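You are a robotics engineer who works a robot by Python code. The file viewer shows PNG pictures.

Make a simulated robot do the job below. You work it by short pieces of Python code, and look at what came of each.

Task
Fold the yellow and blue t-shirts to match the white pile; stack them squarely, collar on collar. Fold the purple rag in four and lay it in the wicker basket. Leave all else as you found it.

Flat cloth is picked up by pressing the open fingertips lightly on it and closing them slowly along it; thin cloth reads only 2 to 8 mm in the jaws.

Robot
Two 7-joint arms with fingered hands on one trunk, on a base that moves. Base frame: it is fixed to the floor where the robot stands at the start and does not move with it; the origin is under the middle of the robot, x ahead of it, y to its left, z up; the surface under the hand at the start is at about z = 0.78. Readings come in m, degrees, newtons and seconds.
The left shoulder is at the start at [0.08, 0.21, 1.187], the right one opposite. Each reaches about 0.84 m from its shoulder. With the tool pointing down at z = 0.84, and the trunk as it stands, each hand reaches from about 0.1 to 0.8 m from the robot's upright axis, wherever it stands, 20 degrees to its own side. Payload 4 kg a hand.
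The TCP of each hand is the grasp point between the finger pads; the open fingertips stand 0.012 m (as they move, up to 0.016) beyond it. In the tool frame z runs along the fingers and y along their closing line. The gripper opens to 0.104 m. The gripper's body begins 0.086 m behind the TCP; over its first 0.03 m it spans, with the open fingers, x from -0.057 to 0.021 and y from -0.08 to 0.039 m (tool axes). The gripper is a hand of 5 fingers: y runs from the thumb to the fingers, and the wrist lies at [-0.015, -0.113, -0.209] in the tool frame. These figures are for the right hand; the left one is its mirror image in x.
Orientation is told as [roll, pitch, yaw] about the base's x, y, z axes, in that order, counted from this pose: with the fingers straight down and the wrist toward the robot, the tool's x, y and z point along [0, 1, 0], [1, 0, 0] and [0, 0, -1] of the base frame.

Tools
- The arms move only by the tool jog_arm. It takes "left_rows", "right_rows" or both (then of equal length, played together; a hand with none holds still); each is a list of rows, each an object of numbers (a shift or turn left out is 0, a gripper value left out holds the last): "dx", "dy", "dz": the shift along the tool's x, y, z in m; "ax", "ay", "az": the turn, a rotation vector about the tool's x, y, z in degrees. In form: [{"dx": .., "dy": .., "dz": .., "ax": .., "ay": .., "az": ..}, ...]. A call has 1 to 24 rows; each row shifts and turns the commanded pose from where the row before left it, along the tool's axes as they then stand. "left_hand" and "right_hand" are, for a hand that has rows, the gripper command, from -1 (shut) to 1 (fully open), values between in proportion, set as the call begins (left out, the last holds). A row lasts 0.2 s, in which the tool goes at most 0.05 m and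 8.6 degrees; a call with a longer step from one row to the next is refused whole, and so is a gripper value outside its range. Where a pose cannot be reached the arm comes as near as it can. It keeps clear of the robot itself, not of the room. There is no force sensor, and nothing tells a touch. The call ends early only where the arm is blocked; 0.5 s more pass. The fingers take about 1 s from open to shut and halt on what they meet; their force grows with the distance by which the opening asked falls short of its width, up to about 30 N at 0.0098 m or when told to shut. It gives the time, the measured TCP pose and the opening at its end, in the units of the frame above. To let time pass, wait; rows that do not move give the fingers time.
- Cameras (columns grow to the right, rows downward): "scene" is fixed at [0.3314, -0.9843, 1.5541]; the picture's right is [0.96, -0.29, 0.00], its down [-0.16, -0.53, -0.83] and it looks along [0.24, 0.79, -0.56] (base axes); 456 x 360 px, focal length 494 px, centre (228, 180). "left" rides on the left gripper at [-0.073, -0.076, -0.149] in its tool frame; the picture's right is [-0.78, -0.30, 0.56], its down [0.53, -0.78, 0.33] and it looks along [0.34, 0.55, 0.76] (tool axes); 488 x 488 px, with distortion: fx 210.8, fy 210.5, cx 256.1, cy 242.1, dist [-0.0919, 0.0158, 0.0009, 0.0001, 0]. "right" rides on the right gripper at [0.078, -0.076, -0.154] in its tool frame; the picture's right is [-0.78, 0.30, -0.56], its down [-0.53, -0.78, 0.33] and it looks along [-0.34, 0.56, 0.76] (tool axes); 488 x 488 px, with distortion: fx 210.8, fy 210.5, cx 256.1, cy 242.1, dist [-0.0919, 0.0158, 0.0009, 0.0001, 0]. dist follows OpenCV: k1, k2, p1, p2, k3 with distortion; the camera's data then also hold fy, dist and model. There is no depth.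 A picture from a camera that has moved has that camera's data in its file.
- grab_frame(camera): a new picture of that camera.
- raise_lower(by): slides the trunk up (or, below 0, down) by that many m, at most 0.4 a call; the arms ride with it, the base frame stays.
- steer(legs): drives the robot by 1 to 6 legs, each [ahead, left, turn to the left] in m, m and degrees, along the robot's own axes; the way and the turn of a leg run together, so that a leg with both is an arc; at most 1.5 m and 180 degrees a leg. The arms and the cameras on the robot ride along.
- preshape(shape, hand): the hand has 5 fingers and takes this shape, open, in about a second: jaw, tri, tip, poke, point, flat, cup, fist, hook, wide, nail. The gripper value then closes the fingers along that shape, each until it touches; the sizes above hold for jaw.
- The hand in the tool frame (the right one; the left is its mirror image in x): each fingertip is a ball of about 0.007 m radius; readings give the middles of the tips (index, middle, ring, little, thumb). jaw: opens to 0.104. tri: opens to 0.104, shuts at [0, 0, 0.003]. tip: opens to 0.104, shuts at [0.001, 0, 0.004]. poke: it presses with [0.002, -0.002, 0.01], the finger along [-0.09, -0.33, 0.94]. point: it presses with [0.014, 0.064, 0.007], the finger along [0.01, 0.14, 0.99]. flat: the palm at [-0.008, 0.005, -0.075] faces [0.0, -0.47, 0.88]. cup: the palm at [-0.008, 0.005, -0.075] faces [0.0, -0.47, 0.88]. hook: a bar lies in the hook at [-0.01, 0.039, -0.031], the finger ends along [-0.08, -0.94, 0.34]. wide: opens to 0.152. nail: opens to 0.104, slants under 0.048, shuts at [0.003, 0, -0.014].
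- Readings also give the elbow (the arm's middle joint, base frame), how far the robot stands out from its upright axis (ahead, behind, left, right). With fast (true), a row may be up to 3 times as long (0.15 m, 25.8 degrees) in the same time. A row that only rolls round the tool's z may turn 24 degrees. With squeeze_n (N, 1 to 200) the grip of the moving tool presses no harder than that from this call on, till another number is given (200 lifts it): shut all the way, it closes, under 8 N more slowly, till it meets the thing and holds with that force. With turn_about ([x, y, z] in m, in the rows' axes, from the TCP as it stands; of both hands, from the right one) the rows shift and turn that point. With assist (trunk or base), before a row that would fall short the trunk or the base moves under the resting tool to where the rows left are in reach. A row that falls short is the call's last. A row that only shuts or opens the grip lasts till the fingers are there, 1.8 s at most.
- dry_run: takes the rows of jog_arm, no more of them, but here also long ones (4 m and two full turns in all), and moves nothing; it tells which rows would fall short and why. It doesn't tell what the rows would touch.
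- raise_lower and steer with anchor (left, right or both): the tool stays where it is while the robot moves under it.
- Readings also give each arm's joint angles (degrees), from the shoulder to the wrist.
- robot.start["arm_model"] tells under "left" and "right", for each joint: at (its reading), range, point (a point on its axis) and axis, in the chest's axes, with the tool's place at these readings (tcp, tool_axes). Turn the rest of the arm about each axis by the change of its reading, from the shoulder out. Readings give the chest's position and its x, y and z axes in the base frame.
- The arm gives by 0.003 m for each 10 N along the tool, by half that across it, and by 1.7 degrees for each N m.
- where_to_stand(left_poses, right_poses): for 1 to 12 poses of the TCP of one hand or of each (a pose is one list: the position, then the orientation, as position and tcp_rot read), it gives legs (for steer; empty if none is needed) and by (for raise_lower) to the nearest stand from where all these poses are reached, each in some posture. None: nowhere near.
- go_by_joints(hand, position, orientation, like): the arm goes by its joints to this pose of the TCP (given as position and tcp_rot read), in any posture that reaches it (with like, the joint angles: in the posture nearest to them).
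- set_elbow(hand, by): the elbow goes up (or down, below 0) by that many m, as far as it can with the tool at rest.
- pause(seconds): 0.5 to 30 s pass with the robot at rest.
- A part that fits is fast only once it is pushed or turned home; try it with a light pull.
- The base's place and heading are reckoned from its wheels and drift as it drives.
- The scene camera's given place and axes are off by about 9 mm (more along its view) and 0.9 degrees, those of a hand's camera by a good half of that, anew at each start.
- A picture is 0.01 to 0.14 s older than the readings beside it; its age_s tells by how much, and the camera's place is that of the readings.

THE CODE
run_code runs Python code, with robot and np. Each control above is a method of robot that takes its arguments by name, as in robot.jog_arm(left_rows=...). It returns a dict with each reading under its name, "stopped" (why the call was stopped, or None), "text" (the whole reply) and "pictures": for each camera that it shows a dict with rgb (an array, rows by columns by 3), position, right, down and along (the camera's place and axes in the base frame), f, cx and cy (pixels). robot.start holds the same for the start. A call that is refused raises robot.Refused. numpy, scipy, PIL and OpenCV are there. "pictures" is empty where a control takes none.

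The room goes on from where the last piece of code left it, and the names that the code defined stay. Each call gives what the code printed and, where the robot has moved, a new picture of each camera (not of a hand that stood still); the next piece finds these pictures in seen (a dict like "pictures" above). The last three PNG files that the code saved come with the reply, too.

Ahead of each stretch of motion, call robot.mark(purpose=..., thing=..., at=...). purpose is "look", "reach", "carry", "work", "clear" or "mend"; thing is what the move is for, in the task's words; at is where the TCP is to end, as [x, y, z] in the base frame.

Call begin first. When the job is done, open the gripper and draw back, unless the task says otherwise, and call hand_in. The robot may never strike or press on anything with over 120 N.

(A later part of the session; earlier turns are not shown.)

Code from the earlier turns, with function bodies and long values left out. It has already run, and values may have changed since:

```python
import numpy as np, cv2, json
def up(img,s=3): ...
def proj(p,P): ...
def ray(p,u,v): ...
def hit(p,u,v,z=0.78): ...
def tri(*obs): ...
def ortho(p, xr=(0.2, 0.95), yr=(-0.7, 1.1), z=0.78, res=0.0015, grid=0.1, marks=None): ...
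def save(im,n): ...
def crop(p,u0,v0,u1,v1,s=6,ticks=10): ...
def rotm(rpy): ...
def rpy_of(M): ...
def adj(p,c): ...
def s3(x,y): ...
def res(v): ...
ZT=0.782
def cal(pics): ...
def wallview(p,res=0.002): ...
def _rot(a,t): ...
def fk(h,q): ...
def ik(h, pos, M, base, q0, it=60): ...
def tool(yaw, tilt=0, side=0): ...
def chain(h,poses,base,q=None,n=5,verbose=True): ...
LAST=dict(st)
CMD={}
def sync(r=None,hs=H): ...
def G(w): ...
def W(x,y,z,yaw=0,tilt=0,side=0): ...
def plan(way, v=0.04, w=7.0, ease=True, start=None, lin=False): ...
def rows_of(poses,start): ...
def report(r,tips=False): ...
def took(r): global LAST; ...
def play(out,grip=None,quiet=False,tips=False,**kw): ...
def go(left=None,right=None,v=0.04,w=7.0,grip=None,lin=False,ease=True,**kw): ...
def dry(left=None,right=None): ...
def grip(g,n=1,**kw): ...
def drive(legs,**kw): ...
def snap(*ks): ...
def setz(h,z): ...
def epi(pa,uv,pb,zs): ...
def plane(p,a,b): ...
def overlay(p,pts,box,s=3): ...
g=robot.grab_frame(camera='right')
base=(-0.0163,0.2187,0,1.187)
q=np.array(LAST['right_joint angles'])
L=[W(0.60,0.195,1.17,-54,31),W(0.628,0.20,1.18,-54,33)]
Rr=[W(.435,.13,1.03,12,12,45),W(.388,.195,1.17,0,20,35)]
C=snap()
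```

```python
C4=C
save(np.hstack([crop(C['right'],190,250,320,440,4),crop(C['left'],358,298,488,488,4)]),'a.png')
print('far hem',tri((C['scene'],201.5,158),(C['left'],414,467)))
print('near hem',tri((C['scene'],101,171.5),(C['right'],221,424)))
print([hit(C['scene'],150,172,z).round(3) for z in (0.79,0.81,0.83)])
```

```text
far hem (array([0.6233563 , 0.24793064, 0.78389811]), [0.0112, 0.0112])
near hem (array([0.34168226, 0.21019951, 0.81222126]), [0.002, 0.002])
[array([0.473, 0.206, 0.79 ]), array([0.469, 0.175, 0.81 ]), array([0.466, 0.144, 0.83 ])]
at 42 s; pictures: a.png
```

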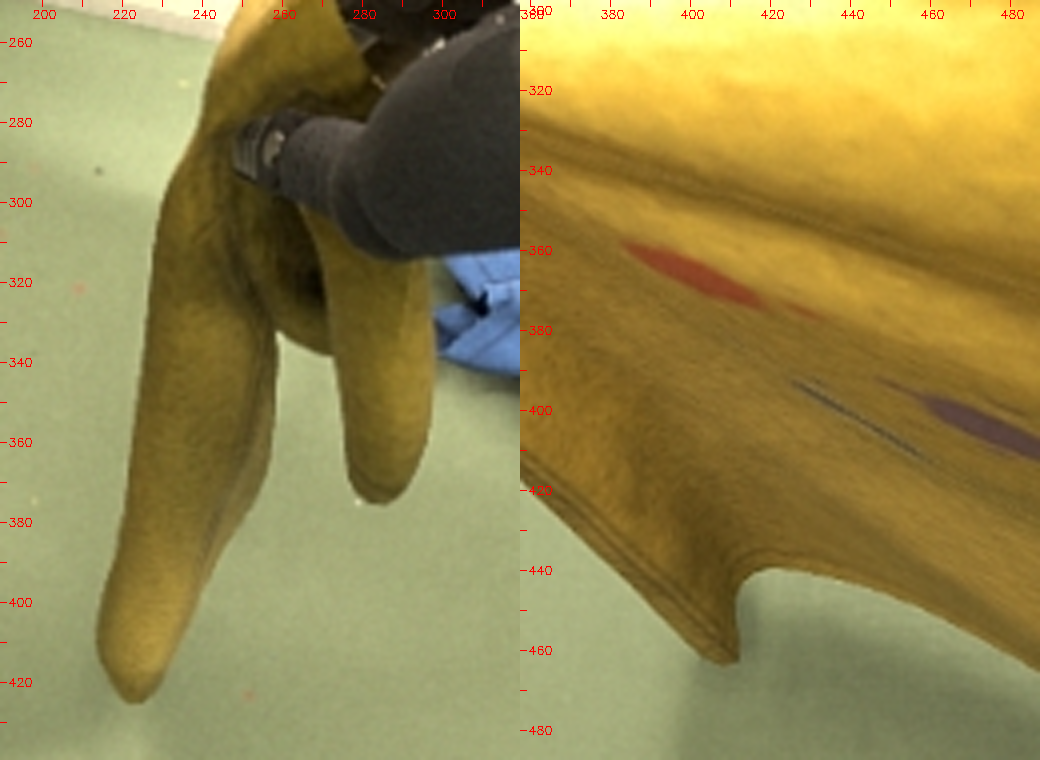

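```python
L=[W(0.626,0.172,1.168,-54,32),W(0.622,0.225,1.14,-54,30),W(0.612,0.33,1.048,-54,22),W(0.60,0.46,0.925,-54,12),W(0.592,0.545,0.84,-54,6),W(0.590,0.572,0.808,-54,4)]
Rr=[W(0.386,0.167,1.158,0,20,35),W(0.382,0.22,1.13,0,20,35),W(0.372,0.32,1.04,-2,16,32),W(0.36,0.445,0.92,-6,10,27),W(0.351,0.525,0.84,-9,5,22),W(0.349,0.55,0.812,-10,3,20)]
dry(L,Rr)
robot.mark(purpose='carry',thing='yellow t-shirt',at=[0.59,0.572,0.808])
r=go(L,Rr,v=[0.02,0.025,0.03,0.03,0.025,0.015],tips=True)
C=snap()
save(crop(C['scene'],60,60,280,220,5),'b.png')
save(ortho(C['scene'],z=ZT+.003,xr=(0.15,0.85),yr=(0,0.8),res=0.001,grid=0.05),'c.png')
```

```text
every row is in reach
left fingertips at the last pose, as now bent (base frame): [[0.584, 0.569, 0.805], [0.595, 0.579, 0.804], [0.611, 0.588, 0.807], [0.624, 0.596, 0.82], [0.58, 0.583, 0.804]]
right fingertips at the last pose, as now bent (base frame): [[0.352, 0.557, 0.811], [0.349, 0.541, 0.803], [0.344, 0.524, 0.803], [0.342, 0.507, 0.809], [0.341, 0.551, 0.809]]
t=49.0 stop=None base=[-0.0162, 0.2187, 0.1] chest z=1.1873
 l pos=[0.5895, 0.5721, 0.8083] rot=[0.0, -4.2, -54.0] open=0.0 err_mm=[-0.5  0.1  0.3] 0.2deg elb=[0.237, 0.5919, 1.004] q=[40, 55, -35, 38, 69, -77, -79]
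   tips=[[-0.0062, -0.0007, 0.0029], [0.0091, -0.0011, 0.0036], [0.0265, -0.0004, 0.0009], [0.042, 0.002, -0.0121], [-0.001, -0.0139, 0.0024]] z=[0.8054 0.8046 0.8074 0.8205 0.8049]
 r pos=[0.348, 0.5504, 0.8124] rot=[19.9, -3.4, -10.0] open=0.0 err_mm=[-1.   0.4  0.4] 0.4deg elb=[0.23, 0.187, 1.012] q=[-50, 56, -62, 48, 3, -78, 115]
   tips=[[0.0065, 0.0036, 0.0035], [-0.0109, 0.003, 0.0066], [-0.0283, -0.0002, 0.0004], [-0.0421, 0.0017, -0.0125], [-0.0006, -0.0073, 0.0032]] z=[0.8115 0.8027 0.8024 0.8099 0.8088]
at 49 s; pictures: scene, right, left, b.png, c.png
```

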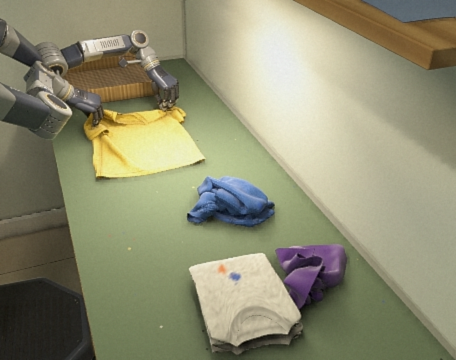

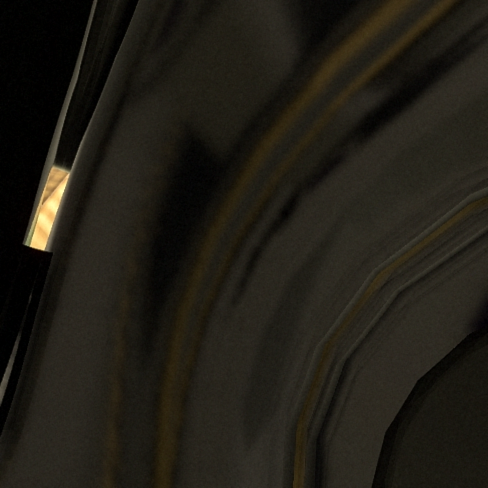

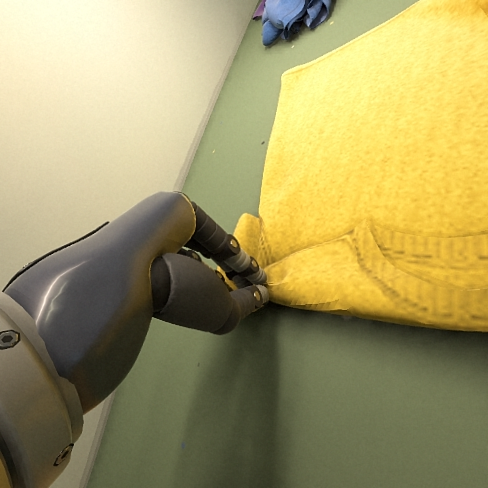

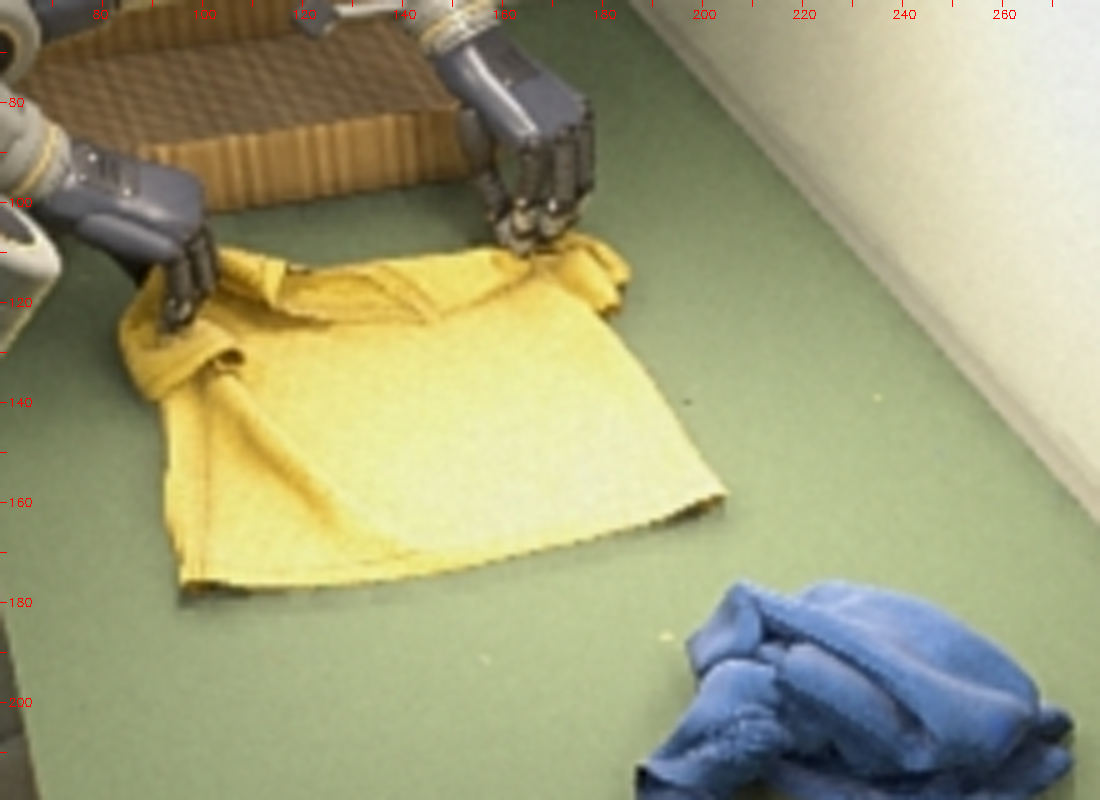

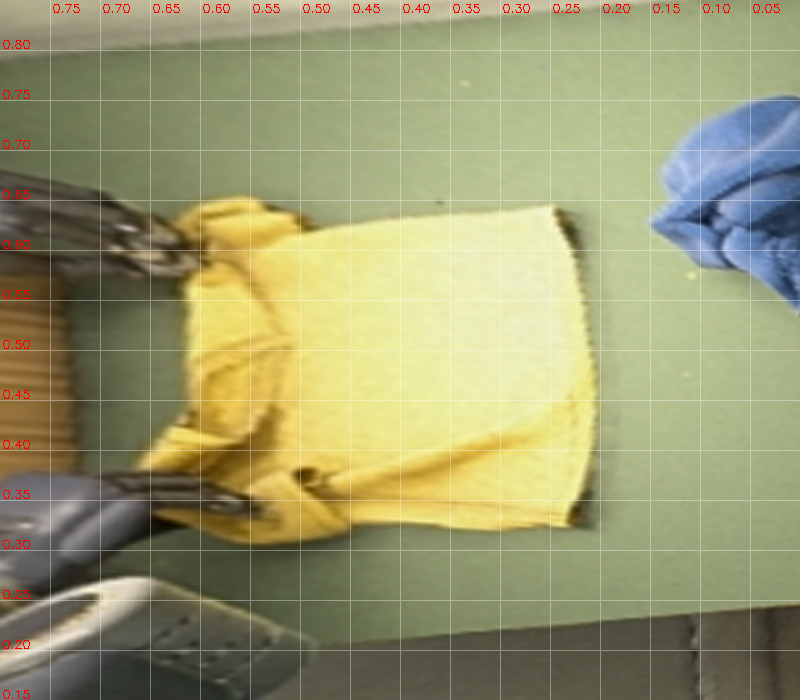

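```python
robot.mark(purpose='clear',thing='yellow t-shirt',at=[0.56,0.58,0.95])
grip({'left':0.03,'right':0.035},quiet=True)
L=[W(0.592,0.598,0.83,-52,6),W(0.58,0.61,0.88,-45,8),W(0.53,0.60,0.97,-30,5)]
Rr=[W(0.338,0.572,0.835,0,5,20),W(0.33,0.55,0.89,15,6,15),W(0.36,0.22,0.96,20,0,0)]
r=go(L,Rr,v=[0.02,0.03,0.045])
C=snap()
def views(C,xr=(0.15,0.85),yr=(0.05,0.8),res=0.0008,z=None,ks=('scene','left','right')):
    for k in ks: save(ortho(C[k],z=z or ZT+.004,xr=xr,yr=yr,res=res,grid=0.05),f'v_{k}.png')
views(C)
```

```text
t=54.4 stop=None base=[-0.0163, 0.2187, 0.1] chest z=1.188
 l pos=[0.529, 0.6003, 0.9698] rot=[-0.3, -5.4, -30.2] open=0.0296 err_mm=[-1.   0.3 -0.2] 0.5deg elb=[0.182, 0.625, 0.993] q=[56, 53, -34, 79, 60, -90, -37]
 r pos=[0.3589, 0.2192, 0.9605] rot=[-0.1, 0.0, 19.9] open=0.0363 err_mm=[-1.1 -0.8  0.5] 0.1deg elb=[0.275, -0.078, 0.996] q=[18, 51, -71, 124, 26, -106, 55]
at 54 s; pictures: scene, right, left, v_scene.png, v_left.png, v_right.png
```

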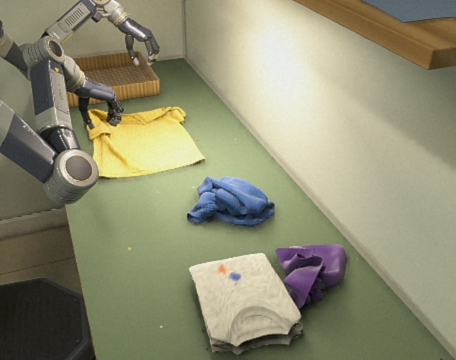

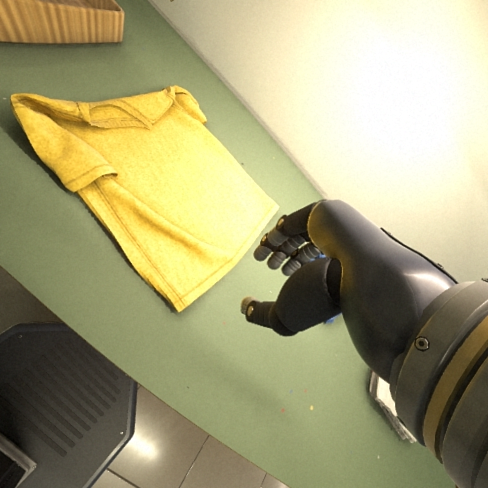

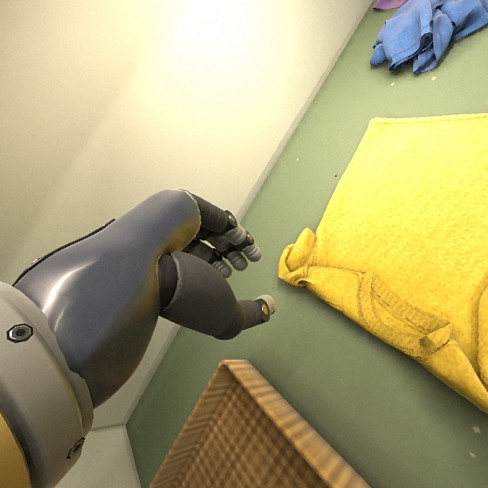

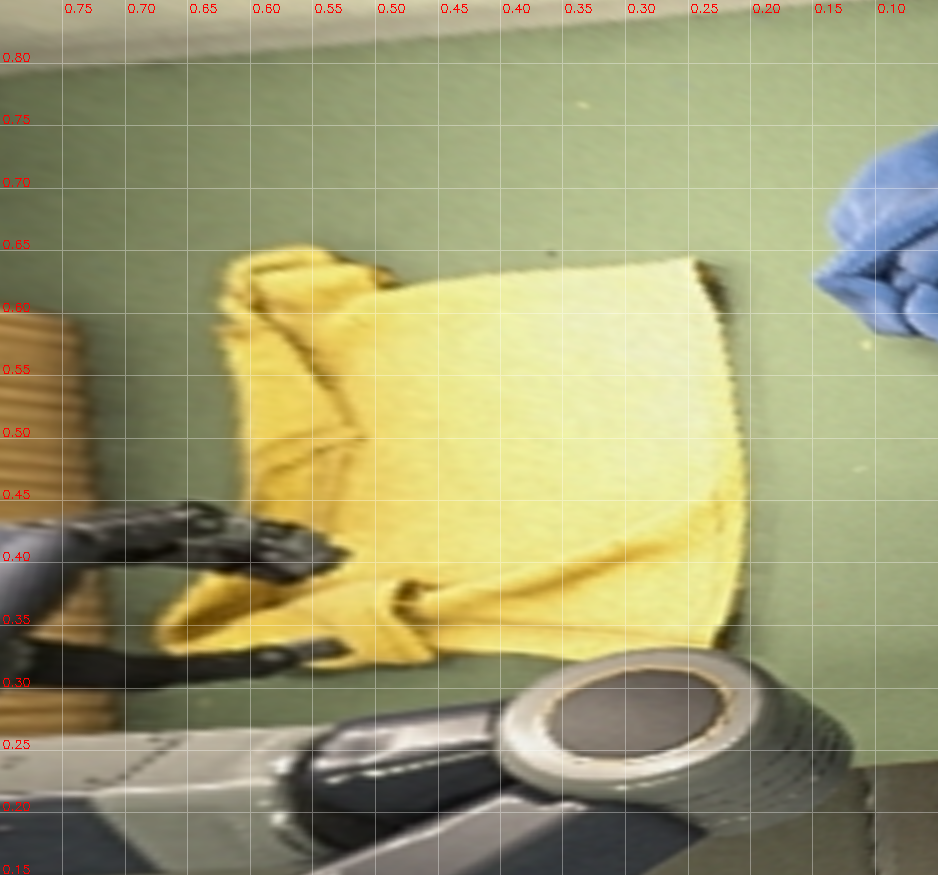

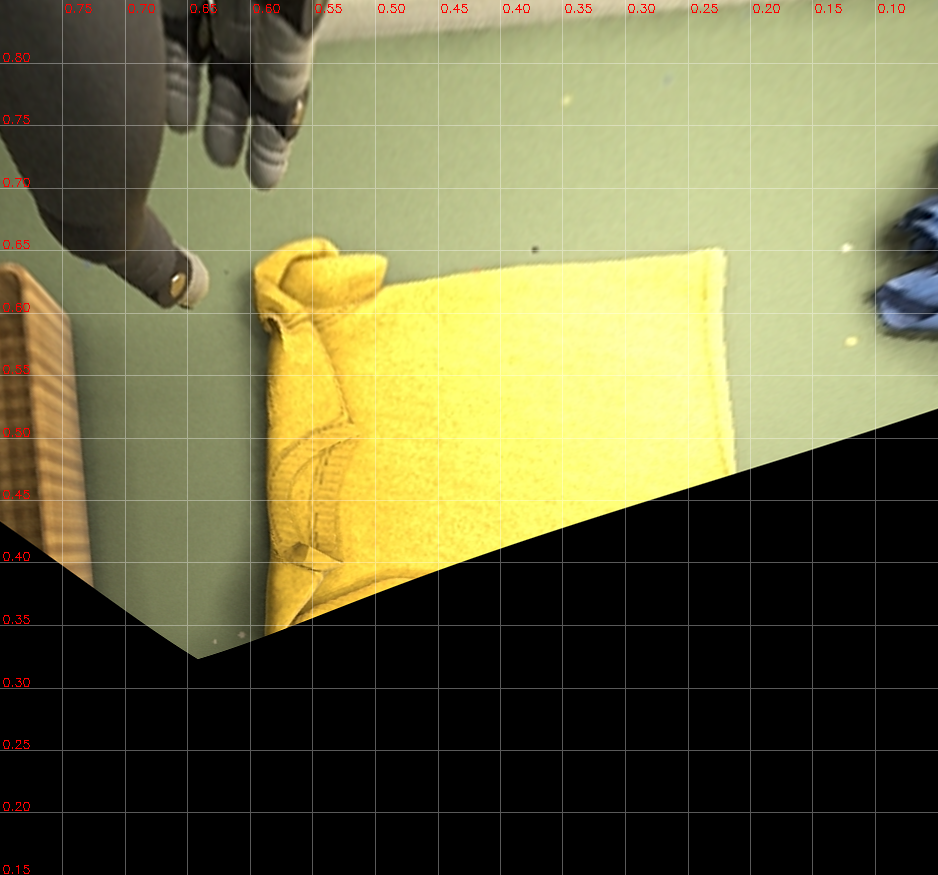

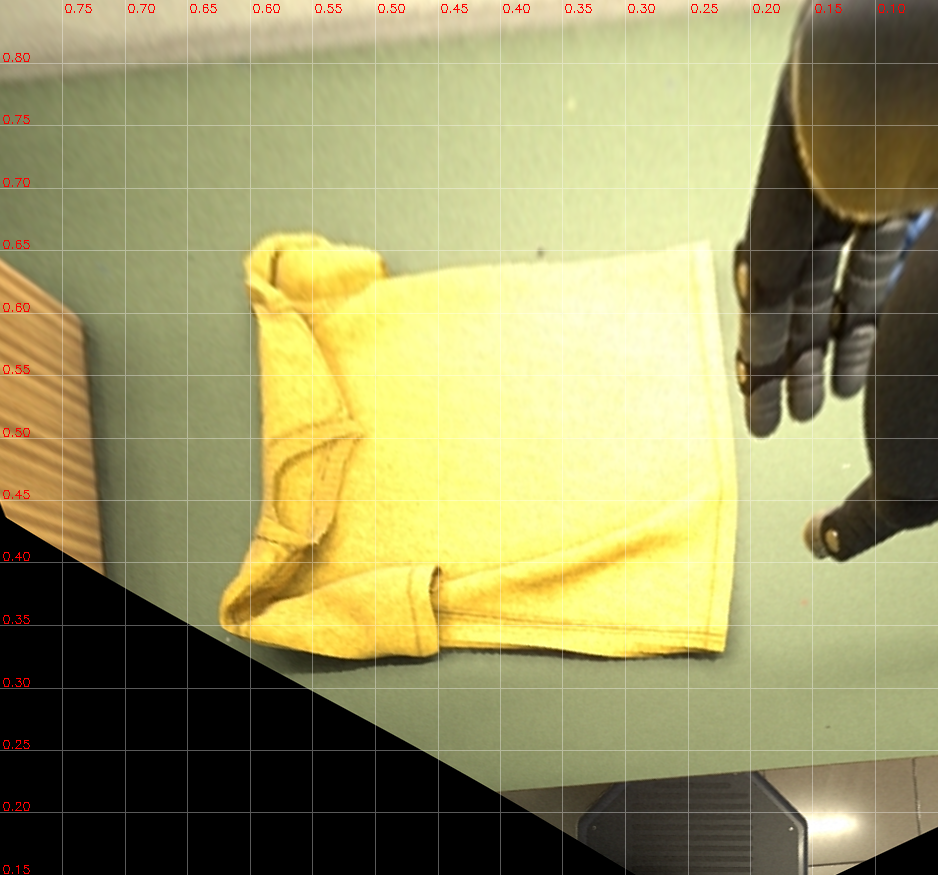

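```python
C5=C
save(crop(C['left'],265,205,488,420,5),'a.png')
save(crop(C['right'],0,70,230,230,5),'b.png')
save(crop(C['scene'],70,90,210,150,8),'c.png')
```

```text
at 54 s; pictures: a.png, b.png, c.png
```

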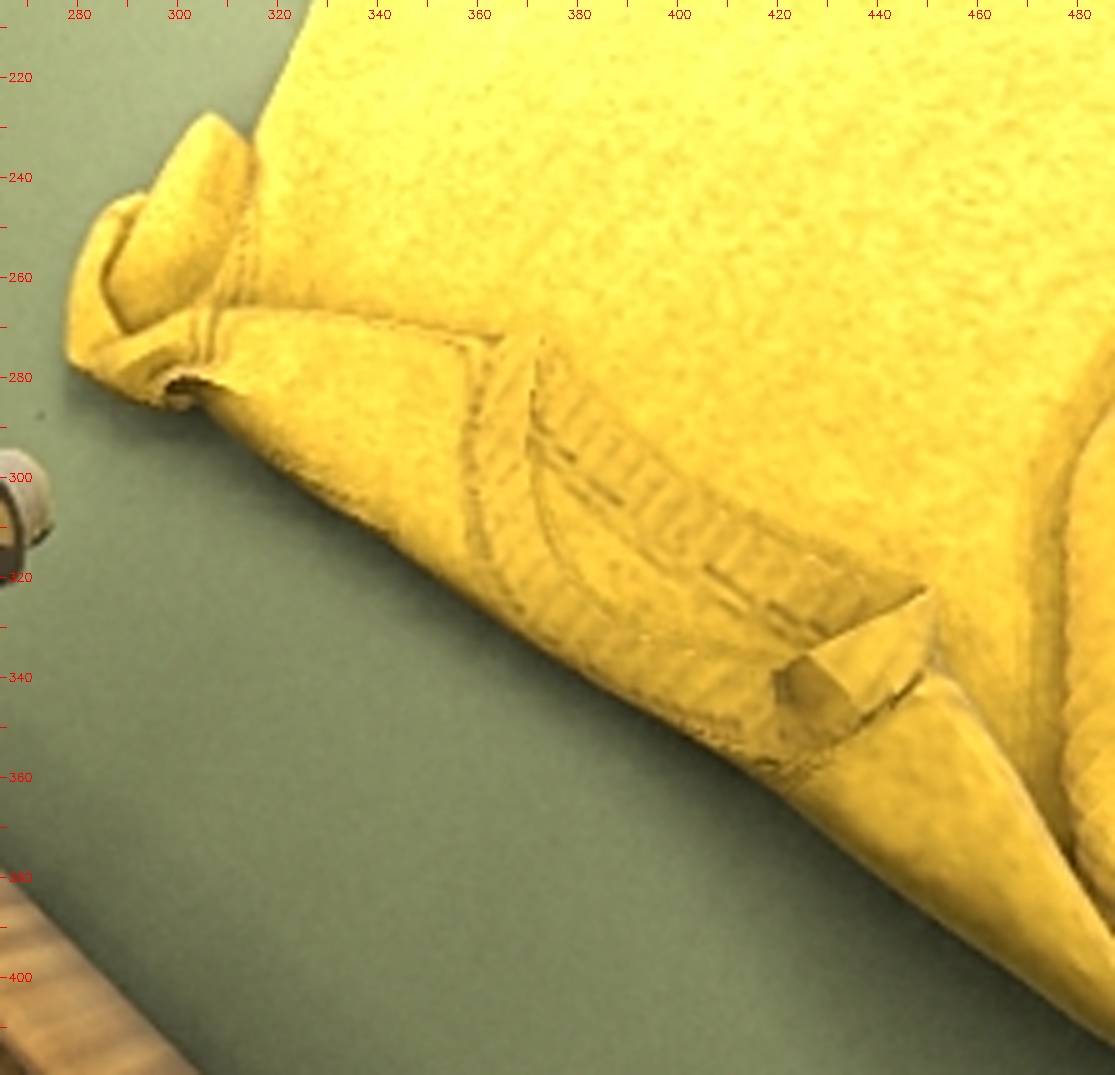

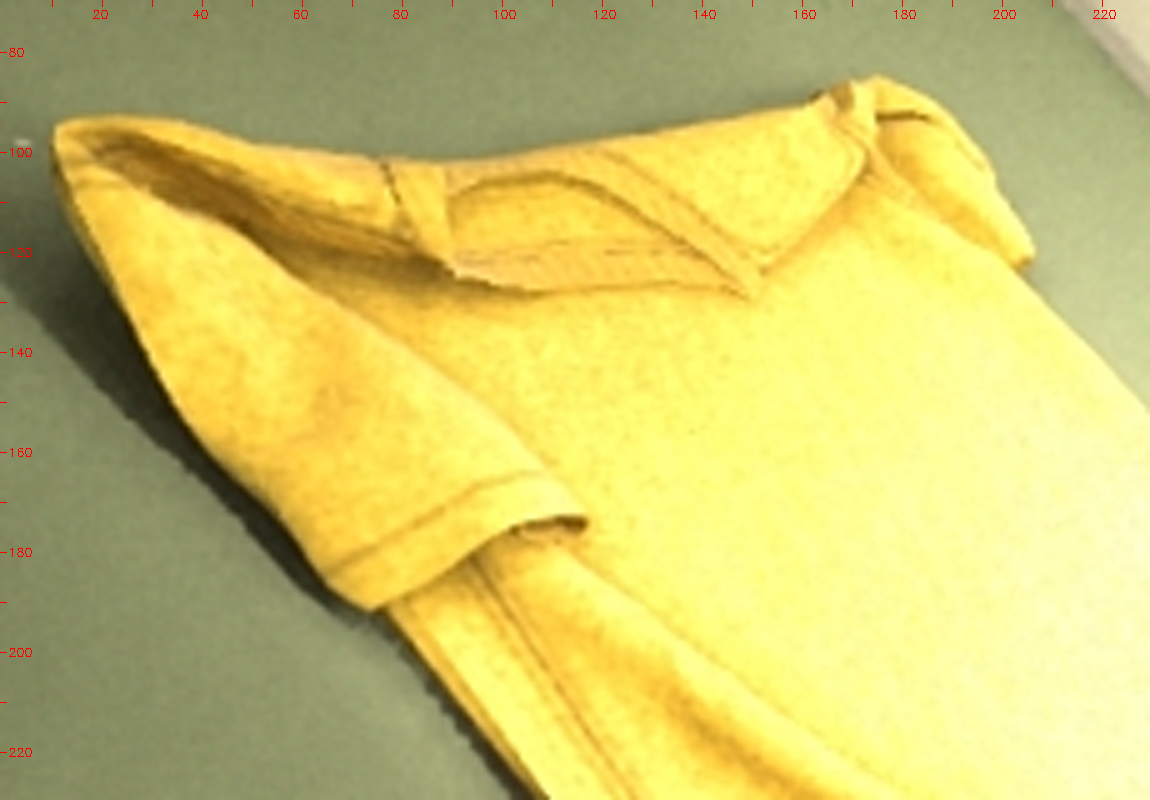

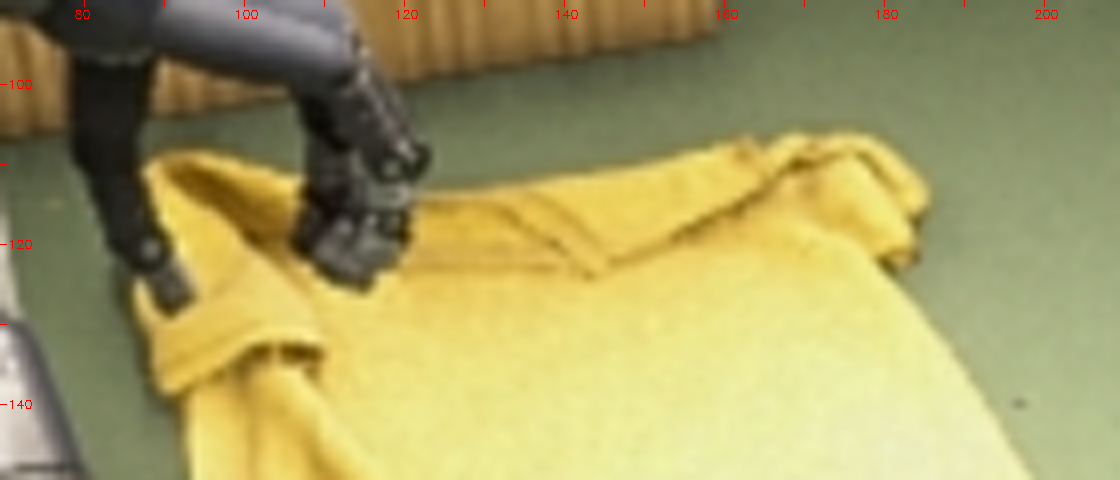

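```python
def T(C,**kw):
    X,e=tri(*[(C[{'s':'scene','l':'left','r':'right'}[k]],*uv) for k,uv in kw.items()]); return X.round(4),e
print('far tip',T(C,l=(373,271),r=(150,129.5),s=(143.5,124)))
print('far neck',T(C,l=(361,273),r=(152,124)))
print('near tip',T(C,l=(451,322),r=(91,124.5)))
print('near neck',T(C,l=(451,339),r=(81,119)))
print('front collar',T(C,l=(395,333),r=(108,104)))
print('near cuff top',T(C,r=(117,174),s=(109.5,134)))
print('near cuff low',T(C,r=(74,191.5),s=(90,138.5)))
print('near peak',T(C,r=(12,96),s=(88.5,110)))
print('far seam',T(C,l=(306,266),r=(173,99)))
print('far lump end',T(C,l=(306.5,227),r=(206,121),s=(184,121)))
print('far ridge end',T(C,l=(291,243),r=(197,103),s=(186,114)))
print('far ridge bend',T(C,l=(278,276),r=(176,85)))
print('hem far',T(C,l=(372,117.5),r=(279,207),s=(204.5,159)))
print('hem near',T(C,r=(178,311),s=(96,177.5)))
```

```text
far tip (array([0.5023, 0.5105, 0.786 ]), [0.0013, 0.002, 0.0018])
far neck (array([0.5172, 0.5215, 0.7832]), [0.0006, 0.0006])
near tip (array([0.4026, 0.528 , 0.8096]), [0.0024, 0.0024])
near neck (array([0.396 , 0.5434, 0.8077]), [0.003, 0.003])
front collar (array([0.447 , 0.5663, 0.8048]), [0.0088, 0.0088])
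near cuff top (array([0.3858, 0.4375, 0.8049]), [0.0027, 0.0027])
near cuff low (array([0.3254, 0.4441, 0.7935]), [0.003, 0.003])
near peak (array([0.3331, 0.5683, 0.8332]), [0.0024, 0.0024])
far seam (array([0.5915, 0.5555, 0.7991]), [0.0003, 0.0003])
far lump end (array([0.6369, 0.4918, 0.7909]), [0.0021, 0.0006, 0.0026])
far ridge end (array([0.6487, 0.5347, 0.7942]), [0.003, 0.004, 0.0029])
far ridge bend (array([0.632 , 0.5956, 0.7941]), [0.0007, 0.0007])
hem far (array([0.6419, 0.2326, 0.7943]), [0.0019, 0.0023, 0.0038])
hem near (array([0.3266, 0.2229, 0.7872]), [0.0027, 0.0027])
at 54 s; pictures: none, as the robot has not moved
```

```python
robot.mark(purpose='mend',thing='yellow t-shirt collar',at=[0.448,0.537,0.799])
L=[W(0.452,0.542,0.86,-78),W(0.448,0.537,0.799,-82)]
dry(L)
go(L,None,v=[0.04,0.02],w=8,grip={'left':0.04},quiet=True)
Cb=snap('left','right')
r=grip({'left':0},n=3,squeeze_n=14,tips=True)
C=snap()
save(np.hstack([crop(Cb['left'],170,170,380,380,3),crop(C['left'],170,170,380,380,3)]),'a.png')
save(np.vstack([crop(Cb['right'],0,60,230,180,4),crop(C['right'],0,60,230,180,4)]),'b.png')
```

```text
every row is in reach
left fingertips at the last pose, as now bent (base frame): [[0.444, 0.514, 0.795], [0.461, 0.516, 0.795], [0.478, 0.518, 0.799], [0.493, 0.519, 0.811], [0.444, 0.56, 0.796]]
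t=59.5 stop=None base=[-0.0162, 0.2187, 0.1] chest z=1.1869
 l pos=[0.4467, 0.5366, 0.7991] rot=[-0.2, -0.1, -82.2] open=0.0 err_mm=[-1.3 -0.4  0.1] 0.3deg elb=[0.155, 0.594, 0.953] q=[56, 41, -47, 68, 67, -99, -89]
   tips=[[-0.0055, 0.0025, 0.0046], [0.0105, 0.0003, 0.0051], [0.0281, -0.0002, 0.0002], [0.0435, 0.0005, -0.0124], [0.0007, -0.0028, 0.0046]] z=[0.7945 0.794  0.7988 0.8113 0.7945]
 r pos=[0.3588, 0.22, 0.9611] rot=[-0.2, 0.0, 19.8] open=0.0363 err_mm=[-1.2  0.   1.1] 0.3deg elb=[0.277, -0.077, 0.996] q=[17, 52, -71, 123, 27, -107, 55]
   tips=[[0.0055, 0.0247, 0.0045], [-0.0103, 0.0247, 0.0037], [-0.0276, 0.0252, -0.0004], [-0.0417, 0.0264, -0.0124], [0.0, -0.0259, 0.0028]] z=[0.9566 0.9574 0.9616 0.9736 0.9583]
at 60 s; pictures: scene, left, a.png, b.png
```

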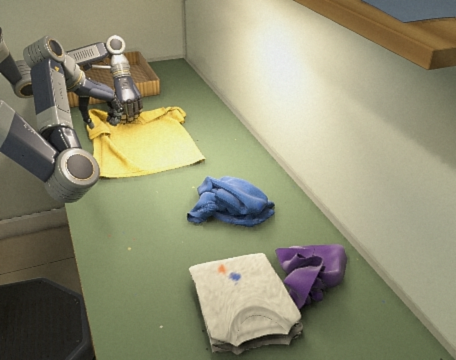

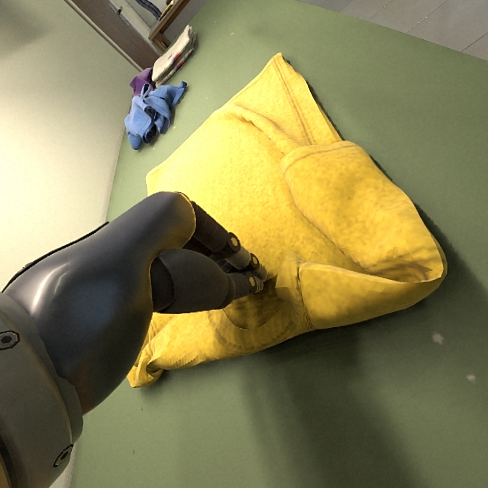

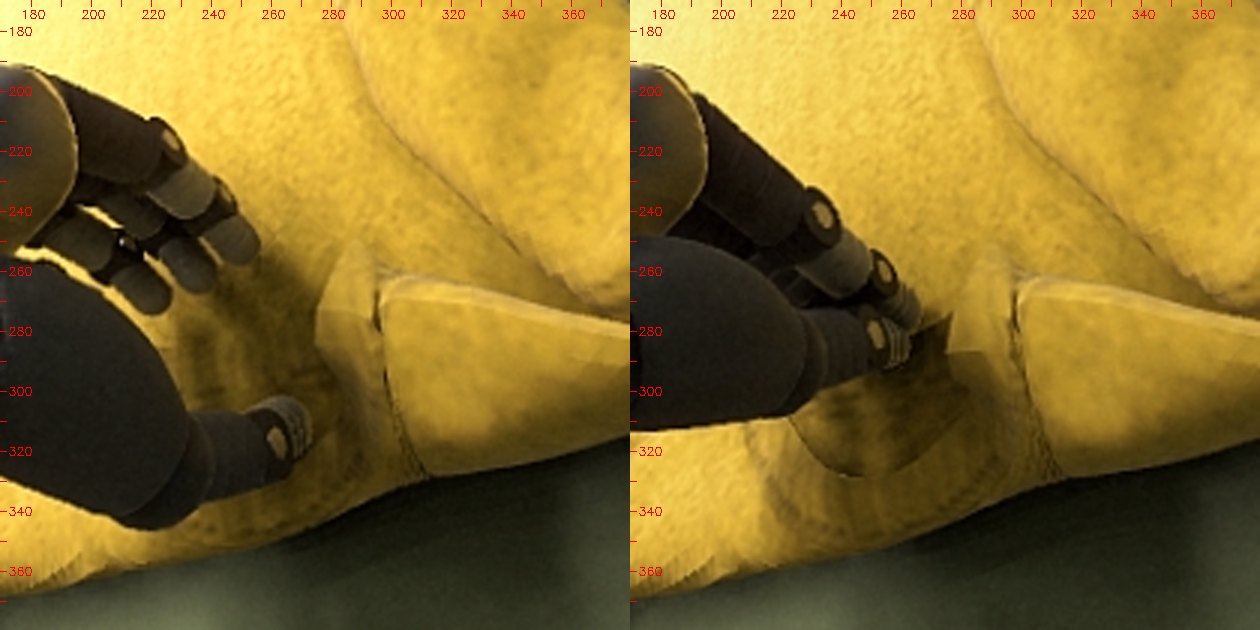

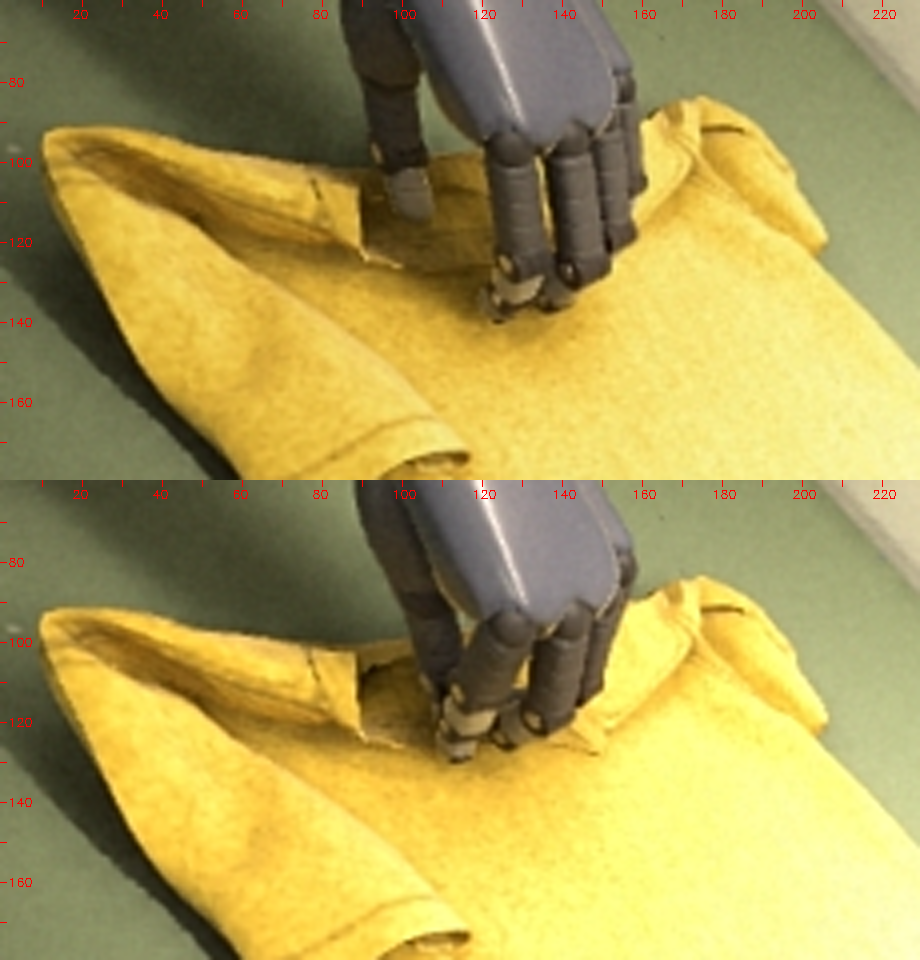

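```python
r=go([W(0.449,0.552,0.826,-82),W(0.45,0.585,0.842,-82,4)],None,v=0.018,tips=True)
C=snap()
save(crop(C['right'],0,40,230,180,5),'b.png')
```

```text
t=61.0 stop=None base=[-0.0162, 0.2187, 0.1] chest z=1.1871
 l pos=[0.4489, 0.585, 0.8426] rot=[0.2, -4.2, -82.2] open=0.0 err_mm=[-1.1  0.   0.6] 0.3deg elb=[0.165, 0.621, 0.979] q=[58, 49, -44, 61, 74, -105, -93]
   tips=[[-0.0056, 0.0012, 0.0043], [0.0111, 0.0031, 0.0038], [0.0276, 0.004, 0.0], [0.0433, 0.0047, -0.0122], [0.0013, -0.0057, 0.0031]] z=[0.8384 0.8391 0.843  0.8553 0.8391]
 r pos=[0.3587, 0.2202, 0.9611] rot=[-0.2, 0.0, 19.9] open=0.0363 err_mm=[-1.3  0.2  1.1] 0.2deg elb=[0.277, -0.077, 0.996] q=[17, 52, -71, 123, 27, -107, 55]
   tips=[[0.0055, 0.0247, 0.0045], [-0.0103, 0.0247, 0.0037], [-0.0276, 0.0252, -0.0004], [-0.0417, 0.0264, -0.0124], [0.0, -0.0259, 0.0028]] z=[0.9566 0.9574 0.9616 0.9736 0.9583]
at 63 s; pictures: scene, left, b.png
```

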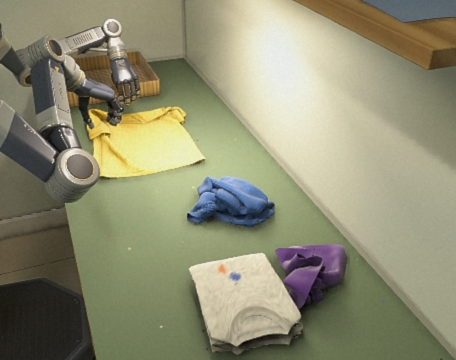

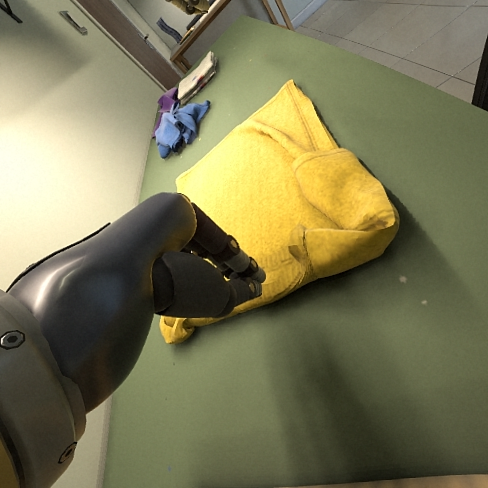

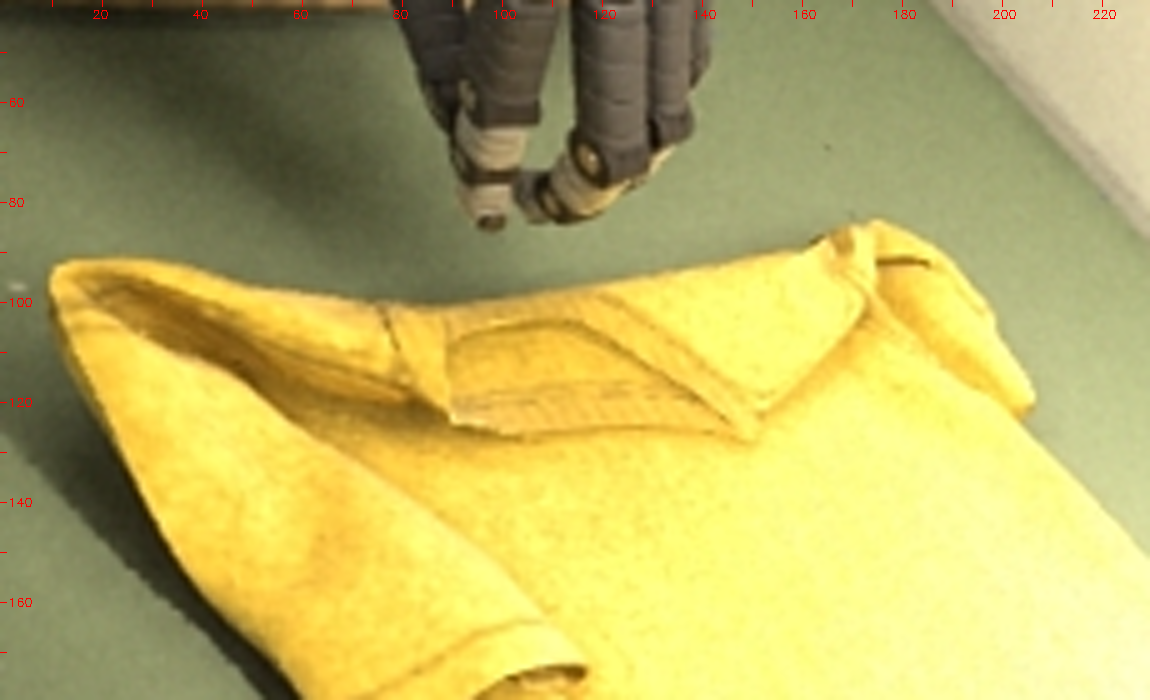

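```python
robot.mark(purpose='mend',thing='yellow t-shirt collar',at=[0.499,0.536,0.795])
go([W(0.495,0.54,0.832,-82),W(0.499,0.536,0.7948,-82)],None,v=[0.025,0.015],grip={'left':0.038},tips=True)
Cb=snap('left','right')
r=grip({'left':0},n=3,squeeze_n=14,tips=True)
C=snap()
save(np.hstack([crop(Cb['left'],170,170,380,380,3),crop(C['left'],170,170,380,380,3)]),'a.png')
save(np.vstack([crop(Cb['right'],0,60,230,180,4),crop(C['right'],0,60,230,180,4)]),'b.png')
```

```text
t=66.1 stop=None base=[-0.0162, 0.2187, 0.1] chest z=1.1871
 l pos=[0.4972, 0.5352, 0.7956] rot=[0.1, -0.4, -82.1] open=0.0381 err_mm=[-1.8 -0.8  0.8] 0.4deg elb=[0.199, 0.597, 0.978] q=[47, 48, -45, 54, 69, -94, -92]
   tips=[[-0.0063, 0.0263, 0.0039], [0.0111, 0.0259, 0.0035], [0.0276, 0.025, -0.0006], [0.0438, 0.0288, -0.0113], [-0.0002, -0.0266, 0.0026]] z=[0.7919 0.7923 0.7964 0.8072 0.7928]
 r pos=[0.3587, 0.22, 0.9611] rot=[-0.2, 0.0, 19.8] open=0.0363 err_mm=[-1.3  0.   1.1] 0.3deg elb=[0.277, -0.077, 0.996] q=[17, 52, -71, 124, 27, -107, 55]
   tips=[[0.0055, 0.0247, 0.0045], [-0.0103, 0.0247, 0.0037], [-0.0276, 0.0252, -0.0004], [-0.0417, 0.0264, -0.0124], [0.0, -0.0259, 0.0028]] z=[0.9566 0.9574 0.9616 0.9736 0.9583]
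t=67.8 stop=None base=[-0.0162, 0.2187, 0.1] chest z=1.1871
 l pos=[0.497, 0.5353, 0.7956] rot=[0.0, -0.4, -82.1] open=0.0152 err_mm=[-2.  -0.7  0.8] 0.4deg elb=[0.199, 0.597, 0.978] q=[47, 48, -45, 54, 69, -94, -92]
   tips=[[-0.0059, 0.0141, 0.0042], [0.0111, 0.0117, 0.0042], [0.0281, 0.0124, -0.0004], [0.0431, 0.0174, -0.0122], [0.0002, -0.0175, 0.0035]] z=[0.7915 0.7915 0.7961 0.8079 0.792 ]
 r pos=[0.3587, 0.22, 0.9611] rot=[-0.2, 0.0, 19.9] open=0.0363 err_mm=[-1.3  0.   1.1] 0.2deg elb=[0.277, -0.077, 0.996] q=[17, 52, -71, 124, 27, -107, 55]
   tips=[[0.0055, 0.0247, 0.0045], [-0.0103, 0.0247, 0.0037], [-0.0276, 0.0252, -0.0004], [-0.0417, 0.0264, -0.0124], [0.0, -0.0259, 0.0028]] z=[0.9566 0.9574 0.9616 0.9736 0.9583]
at 69 s; pictures: scene, left, a.png, b.png
```

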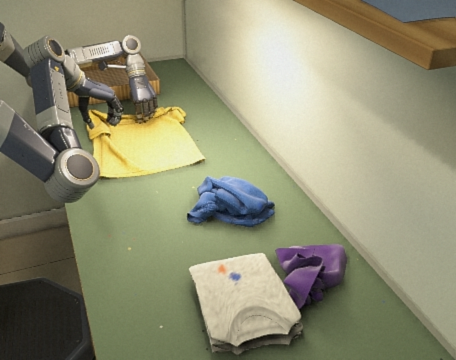

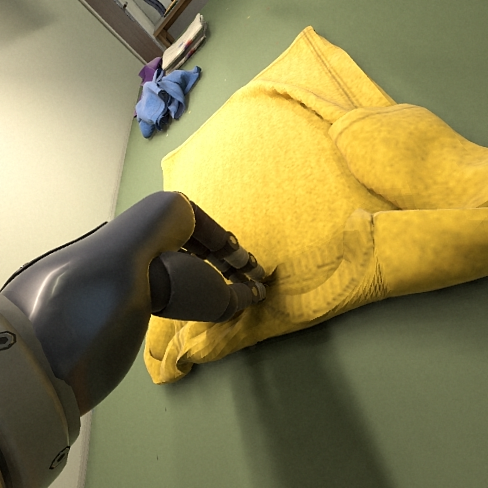

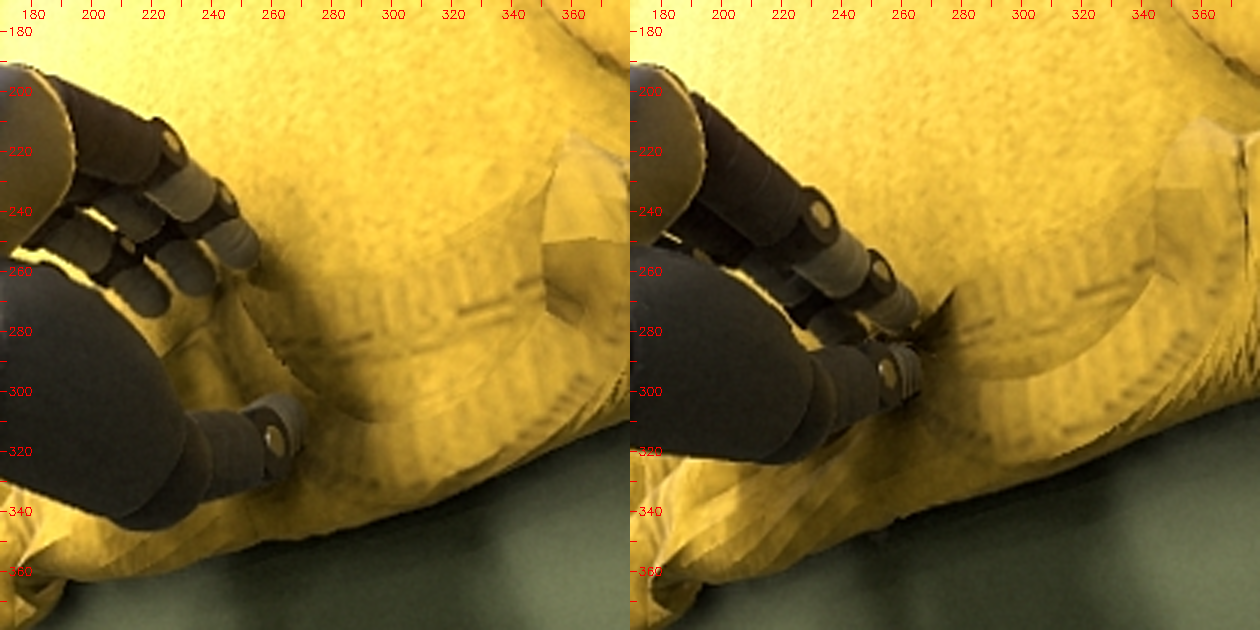

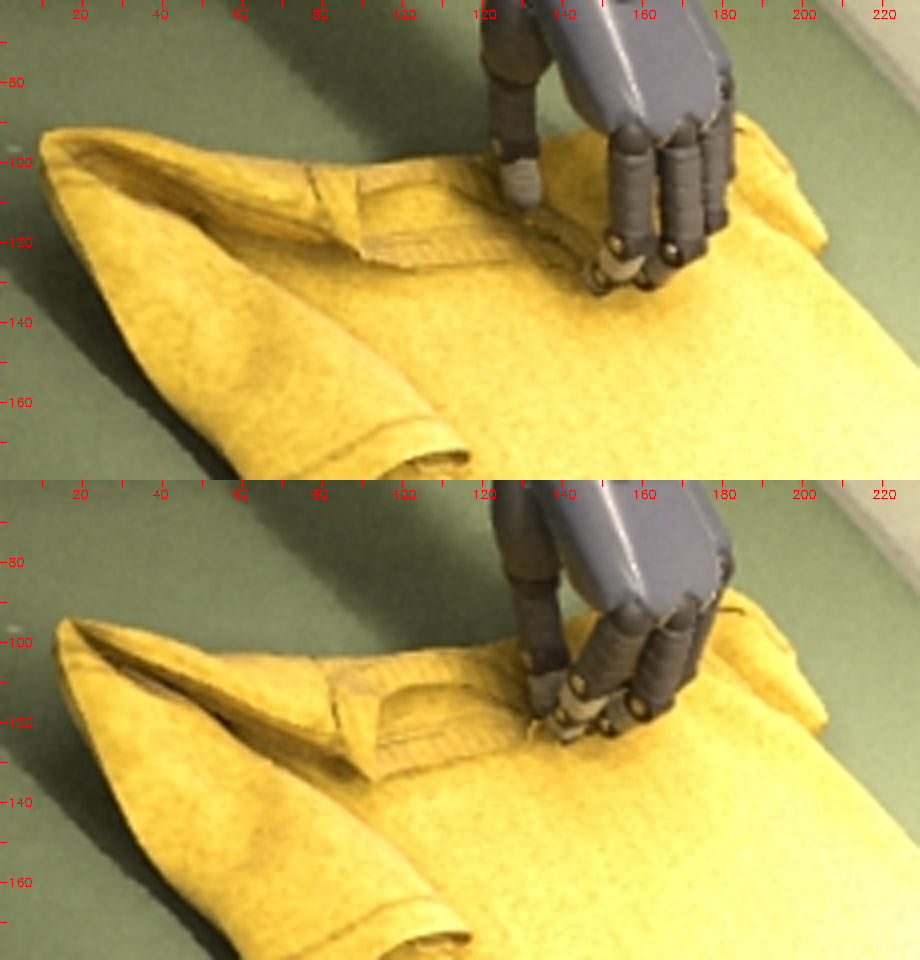

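```python
out=plan({'left':[W(0.499,0.548,0.822,-82),W(0.499,0.58,0.842,-82,4)]},v=0.016)
out['left']=[CMD['left']]*3+out['left']
r=play(out,{'left':0},squeeze_n=16,tips=True)
C=snap()
save(crop(C['right'],0,40,230,180,5),'b.png')
```

```text
t=71.4 stop=None base=[-0.0163, 0.2187, 0.1] chest z=1.1873
 l pos=[0.4978, 0.58, 0.8424] rot=[0.1, -4.5, -82.1] open=0.0 err_mm=[-1.2  0.   0.4] 0.5deg elb=[0.207, 0.621, 1.005] q=[50, 56, -42, 48, 75, -101, -96]
   tips=[[-0.0086, 0.0001, 0.0034], [0.0102, 0.0043, 0.0053], [0.0281, 0.0, 0.0002], [0.0417, 0.0014, -0.0114], [0.0004, -0.0075, 0.0025]] z=[0.839  0.8375 0.8422 0.8539 0.8393]
 r pos=[0.3588, 0.2201, 0.961] rot=[-0.2, 0.0, 19.8] open=0.0363 err_mm=[-1.2  0.1  1. ] 0.3deg elb=[0.277, -0.077, 0.996] q=[17, 52, -71, 124, 26, -107, 55]
   tips=[[0.0055, 0.0247, 0.0045], [-0.0103, 0.0247, 0.0037], [-0.0276, 0.0252, -0.0004], [-0.0417, 0.0264, -0.0124], [0.0, -0.0259, 0.0028]] z=[0.9565 0.9573 0.9615 0.9735 0.9582]
at 72 s; pictures: scene, left, b.png
```

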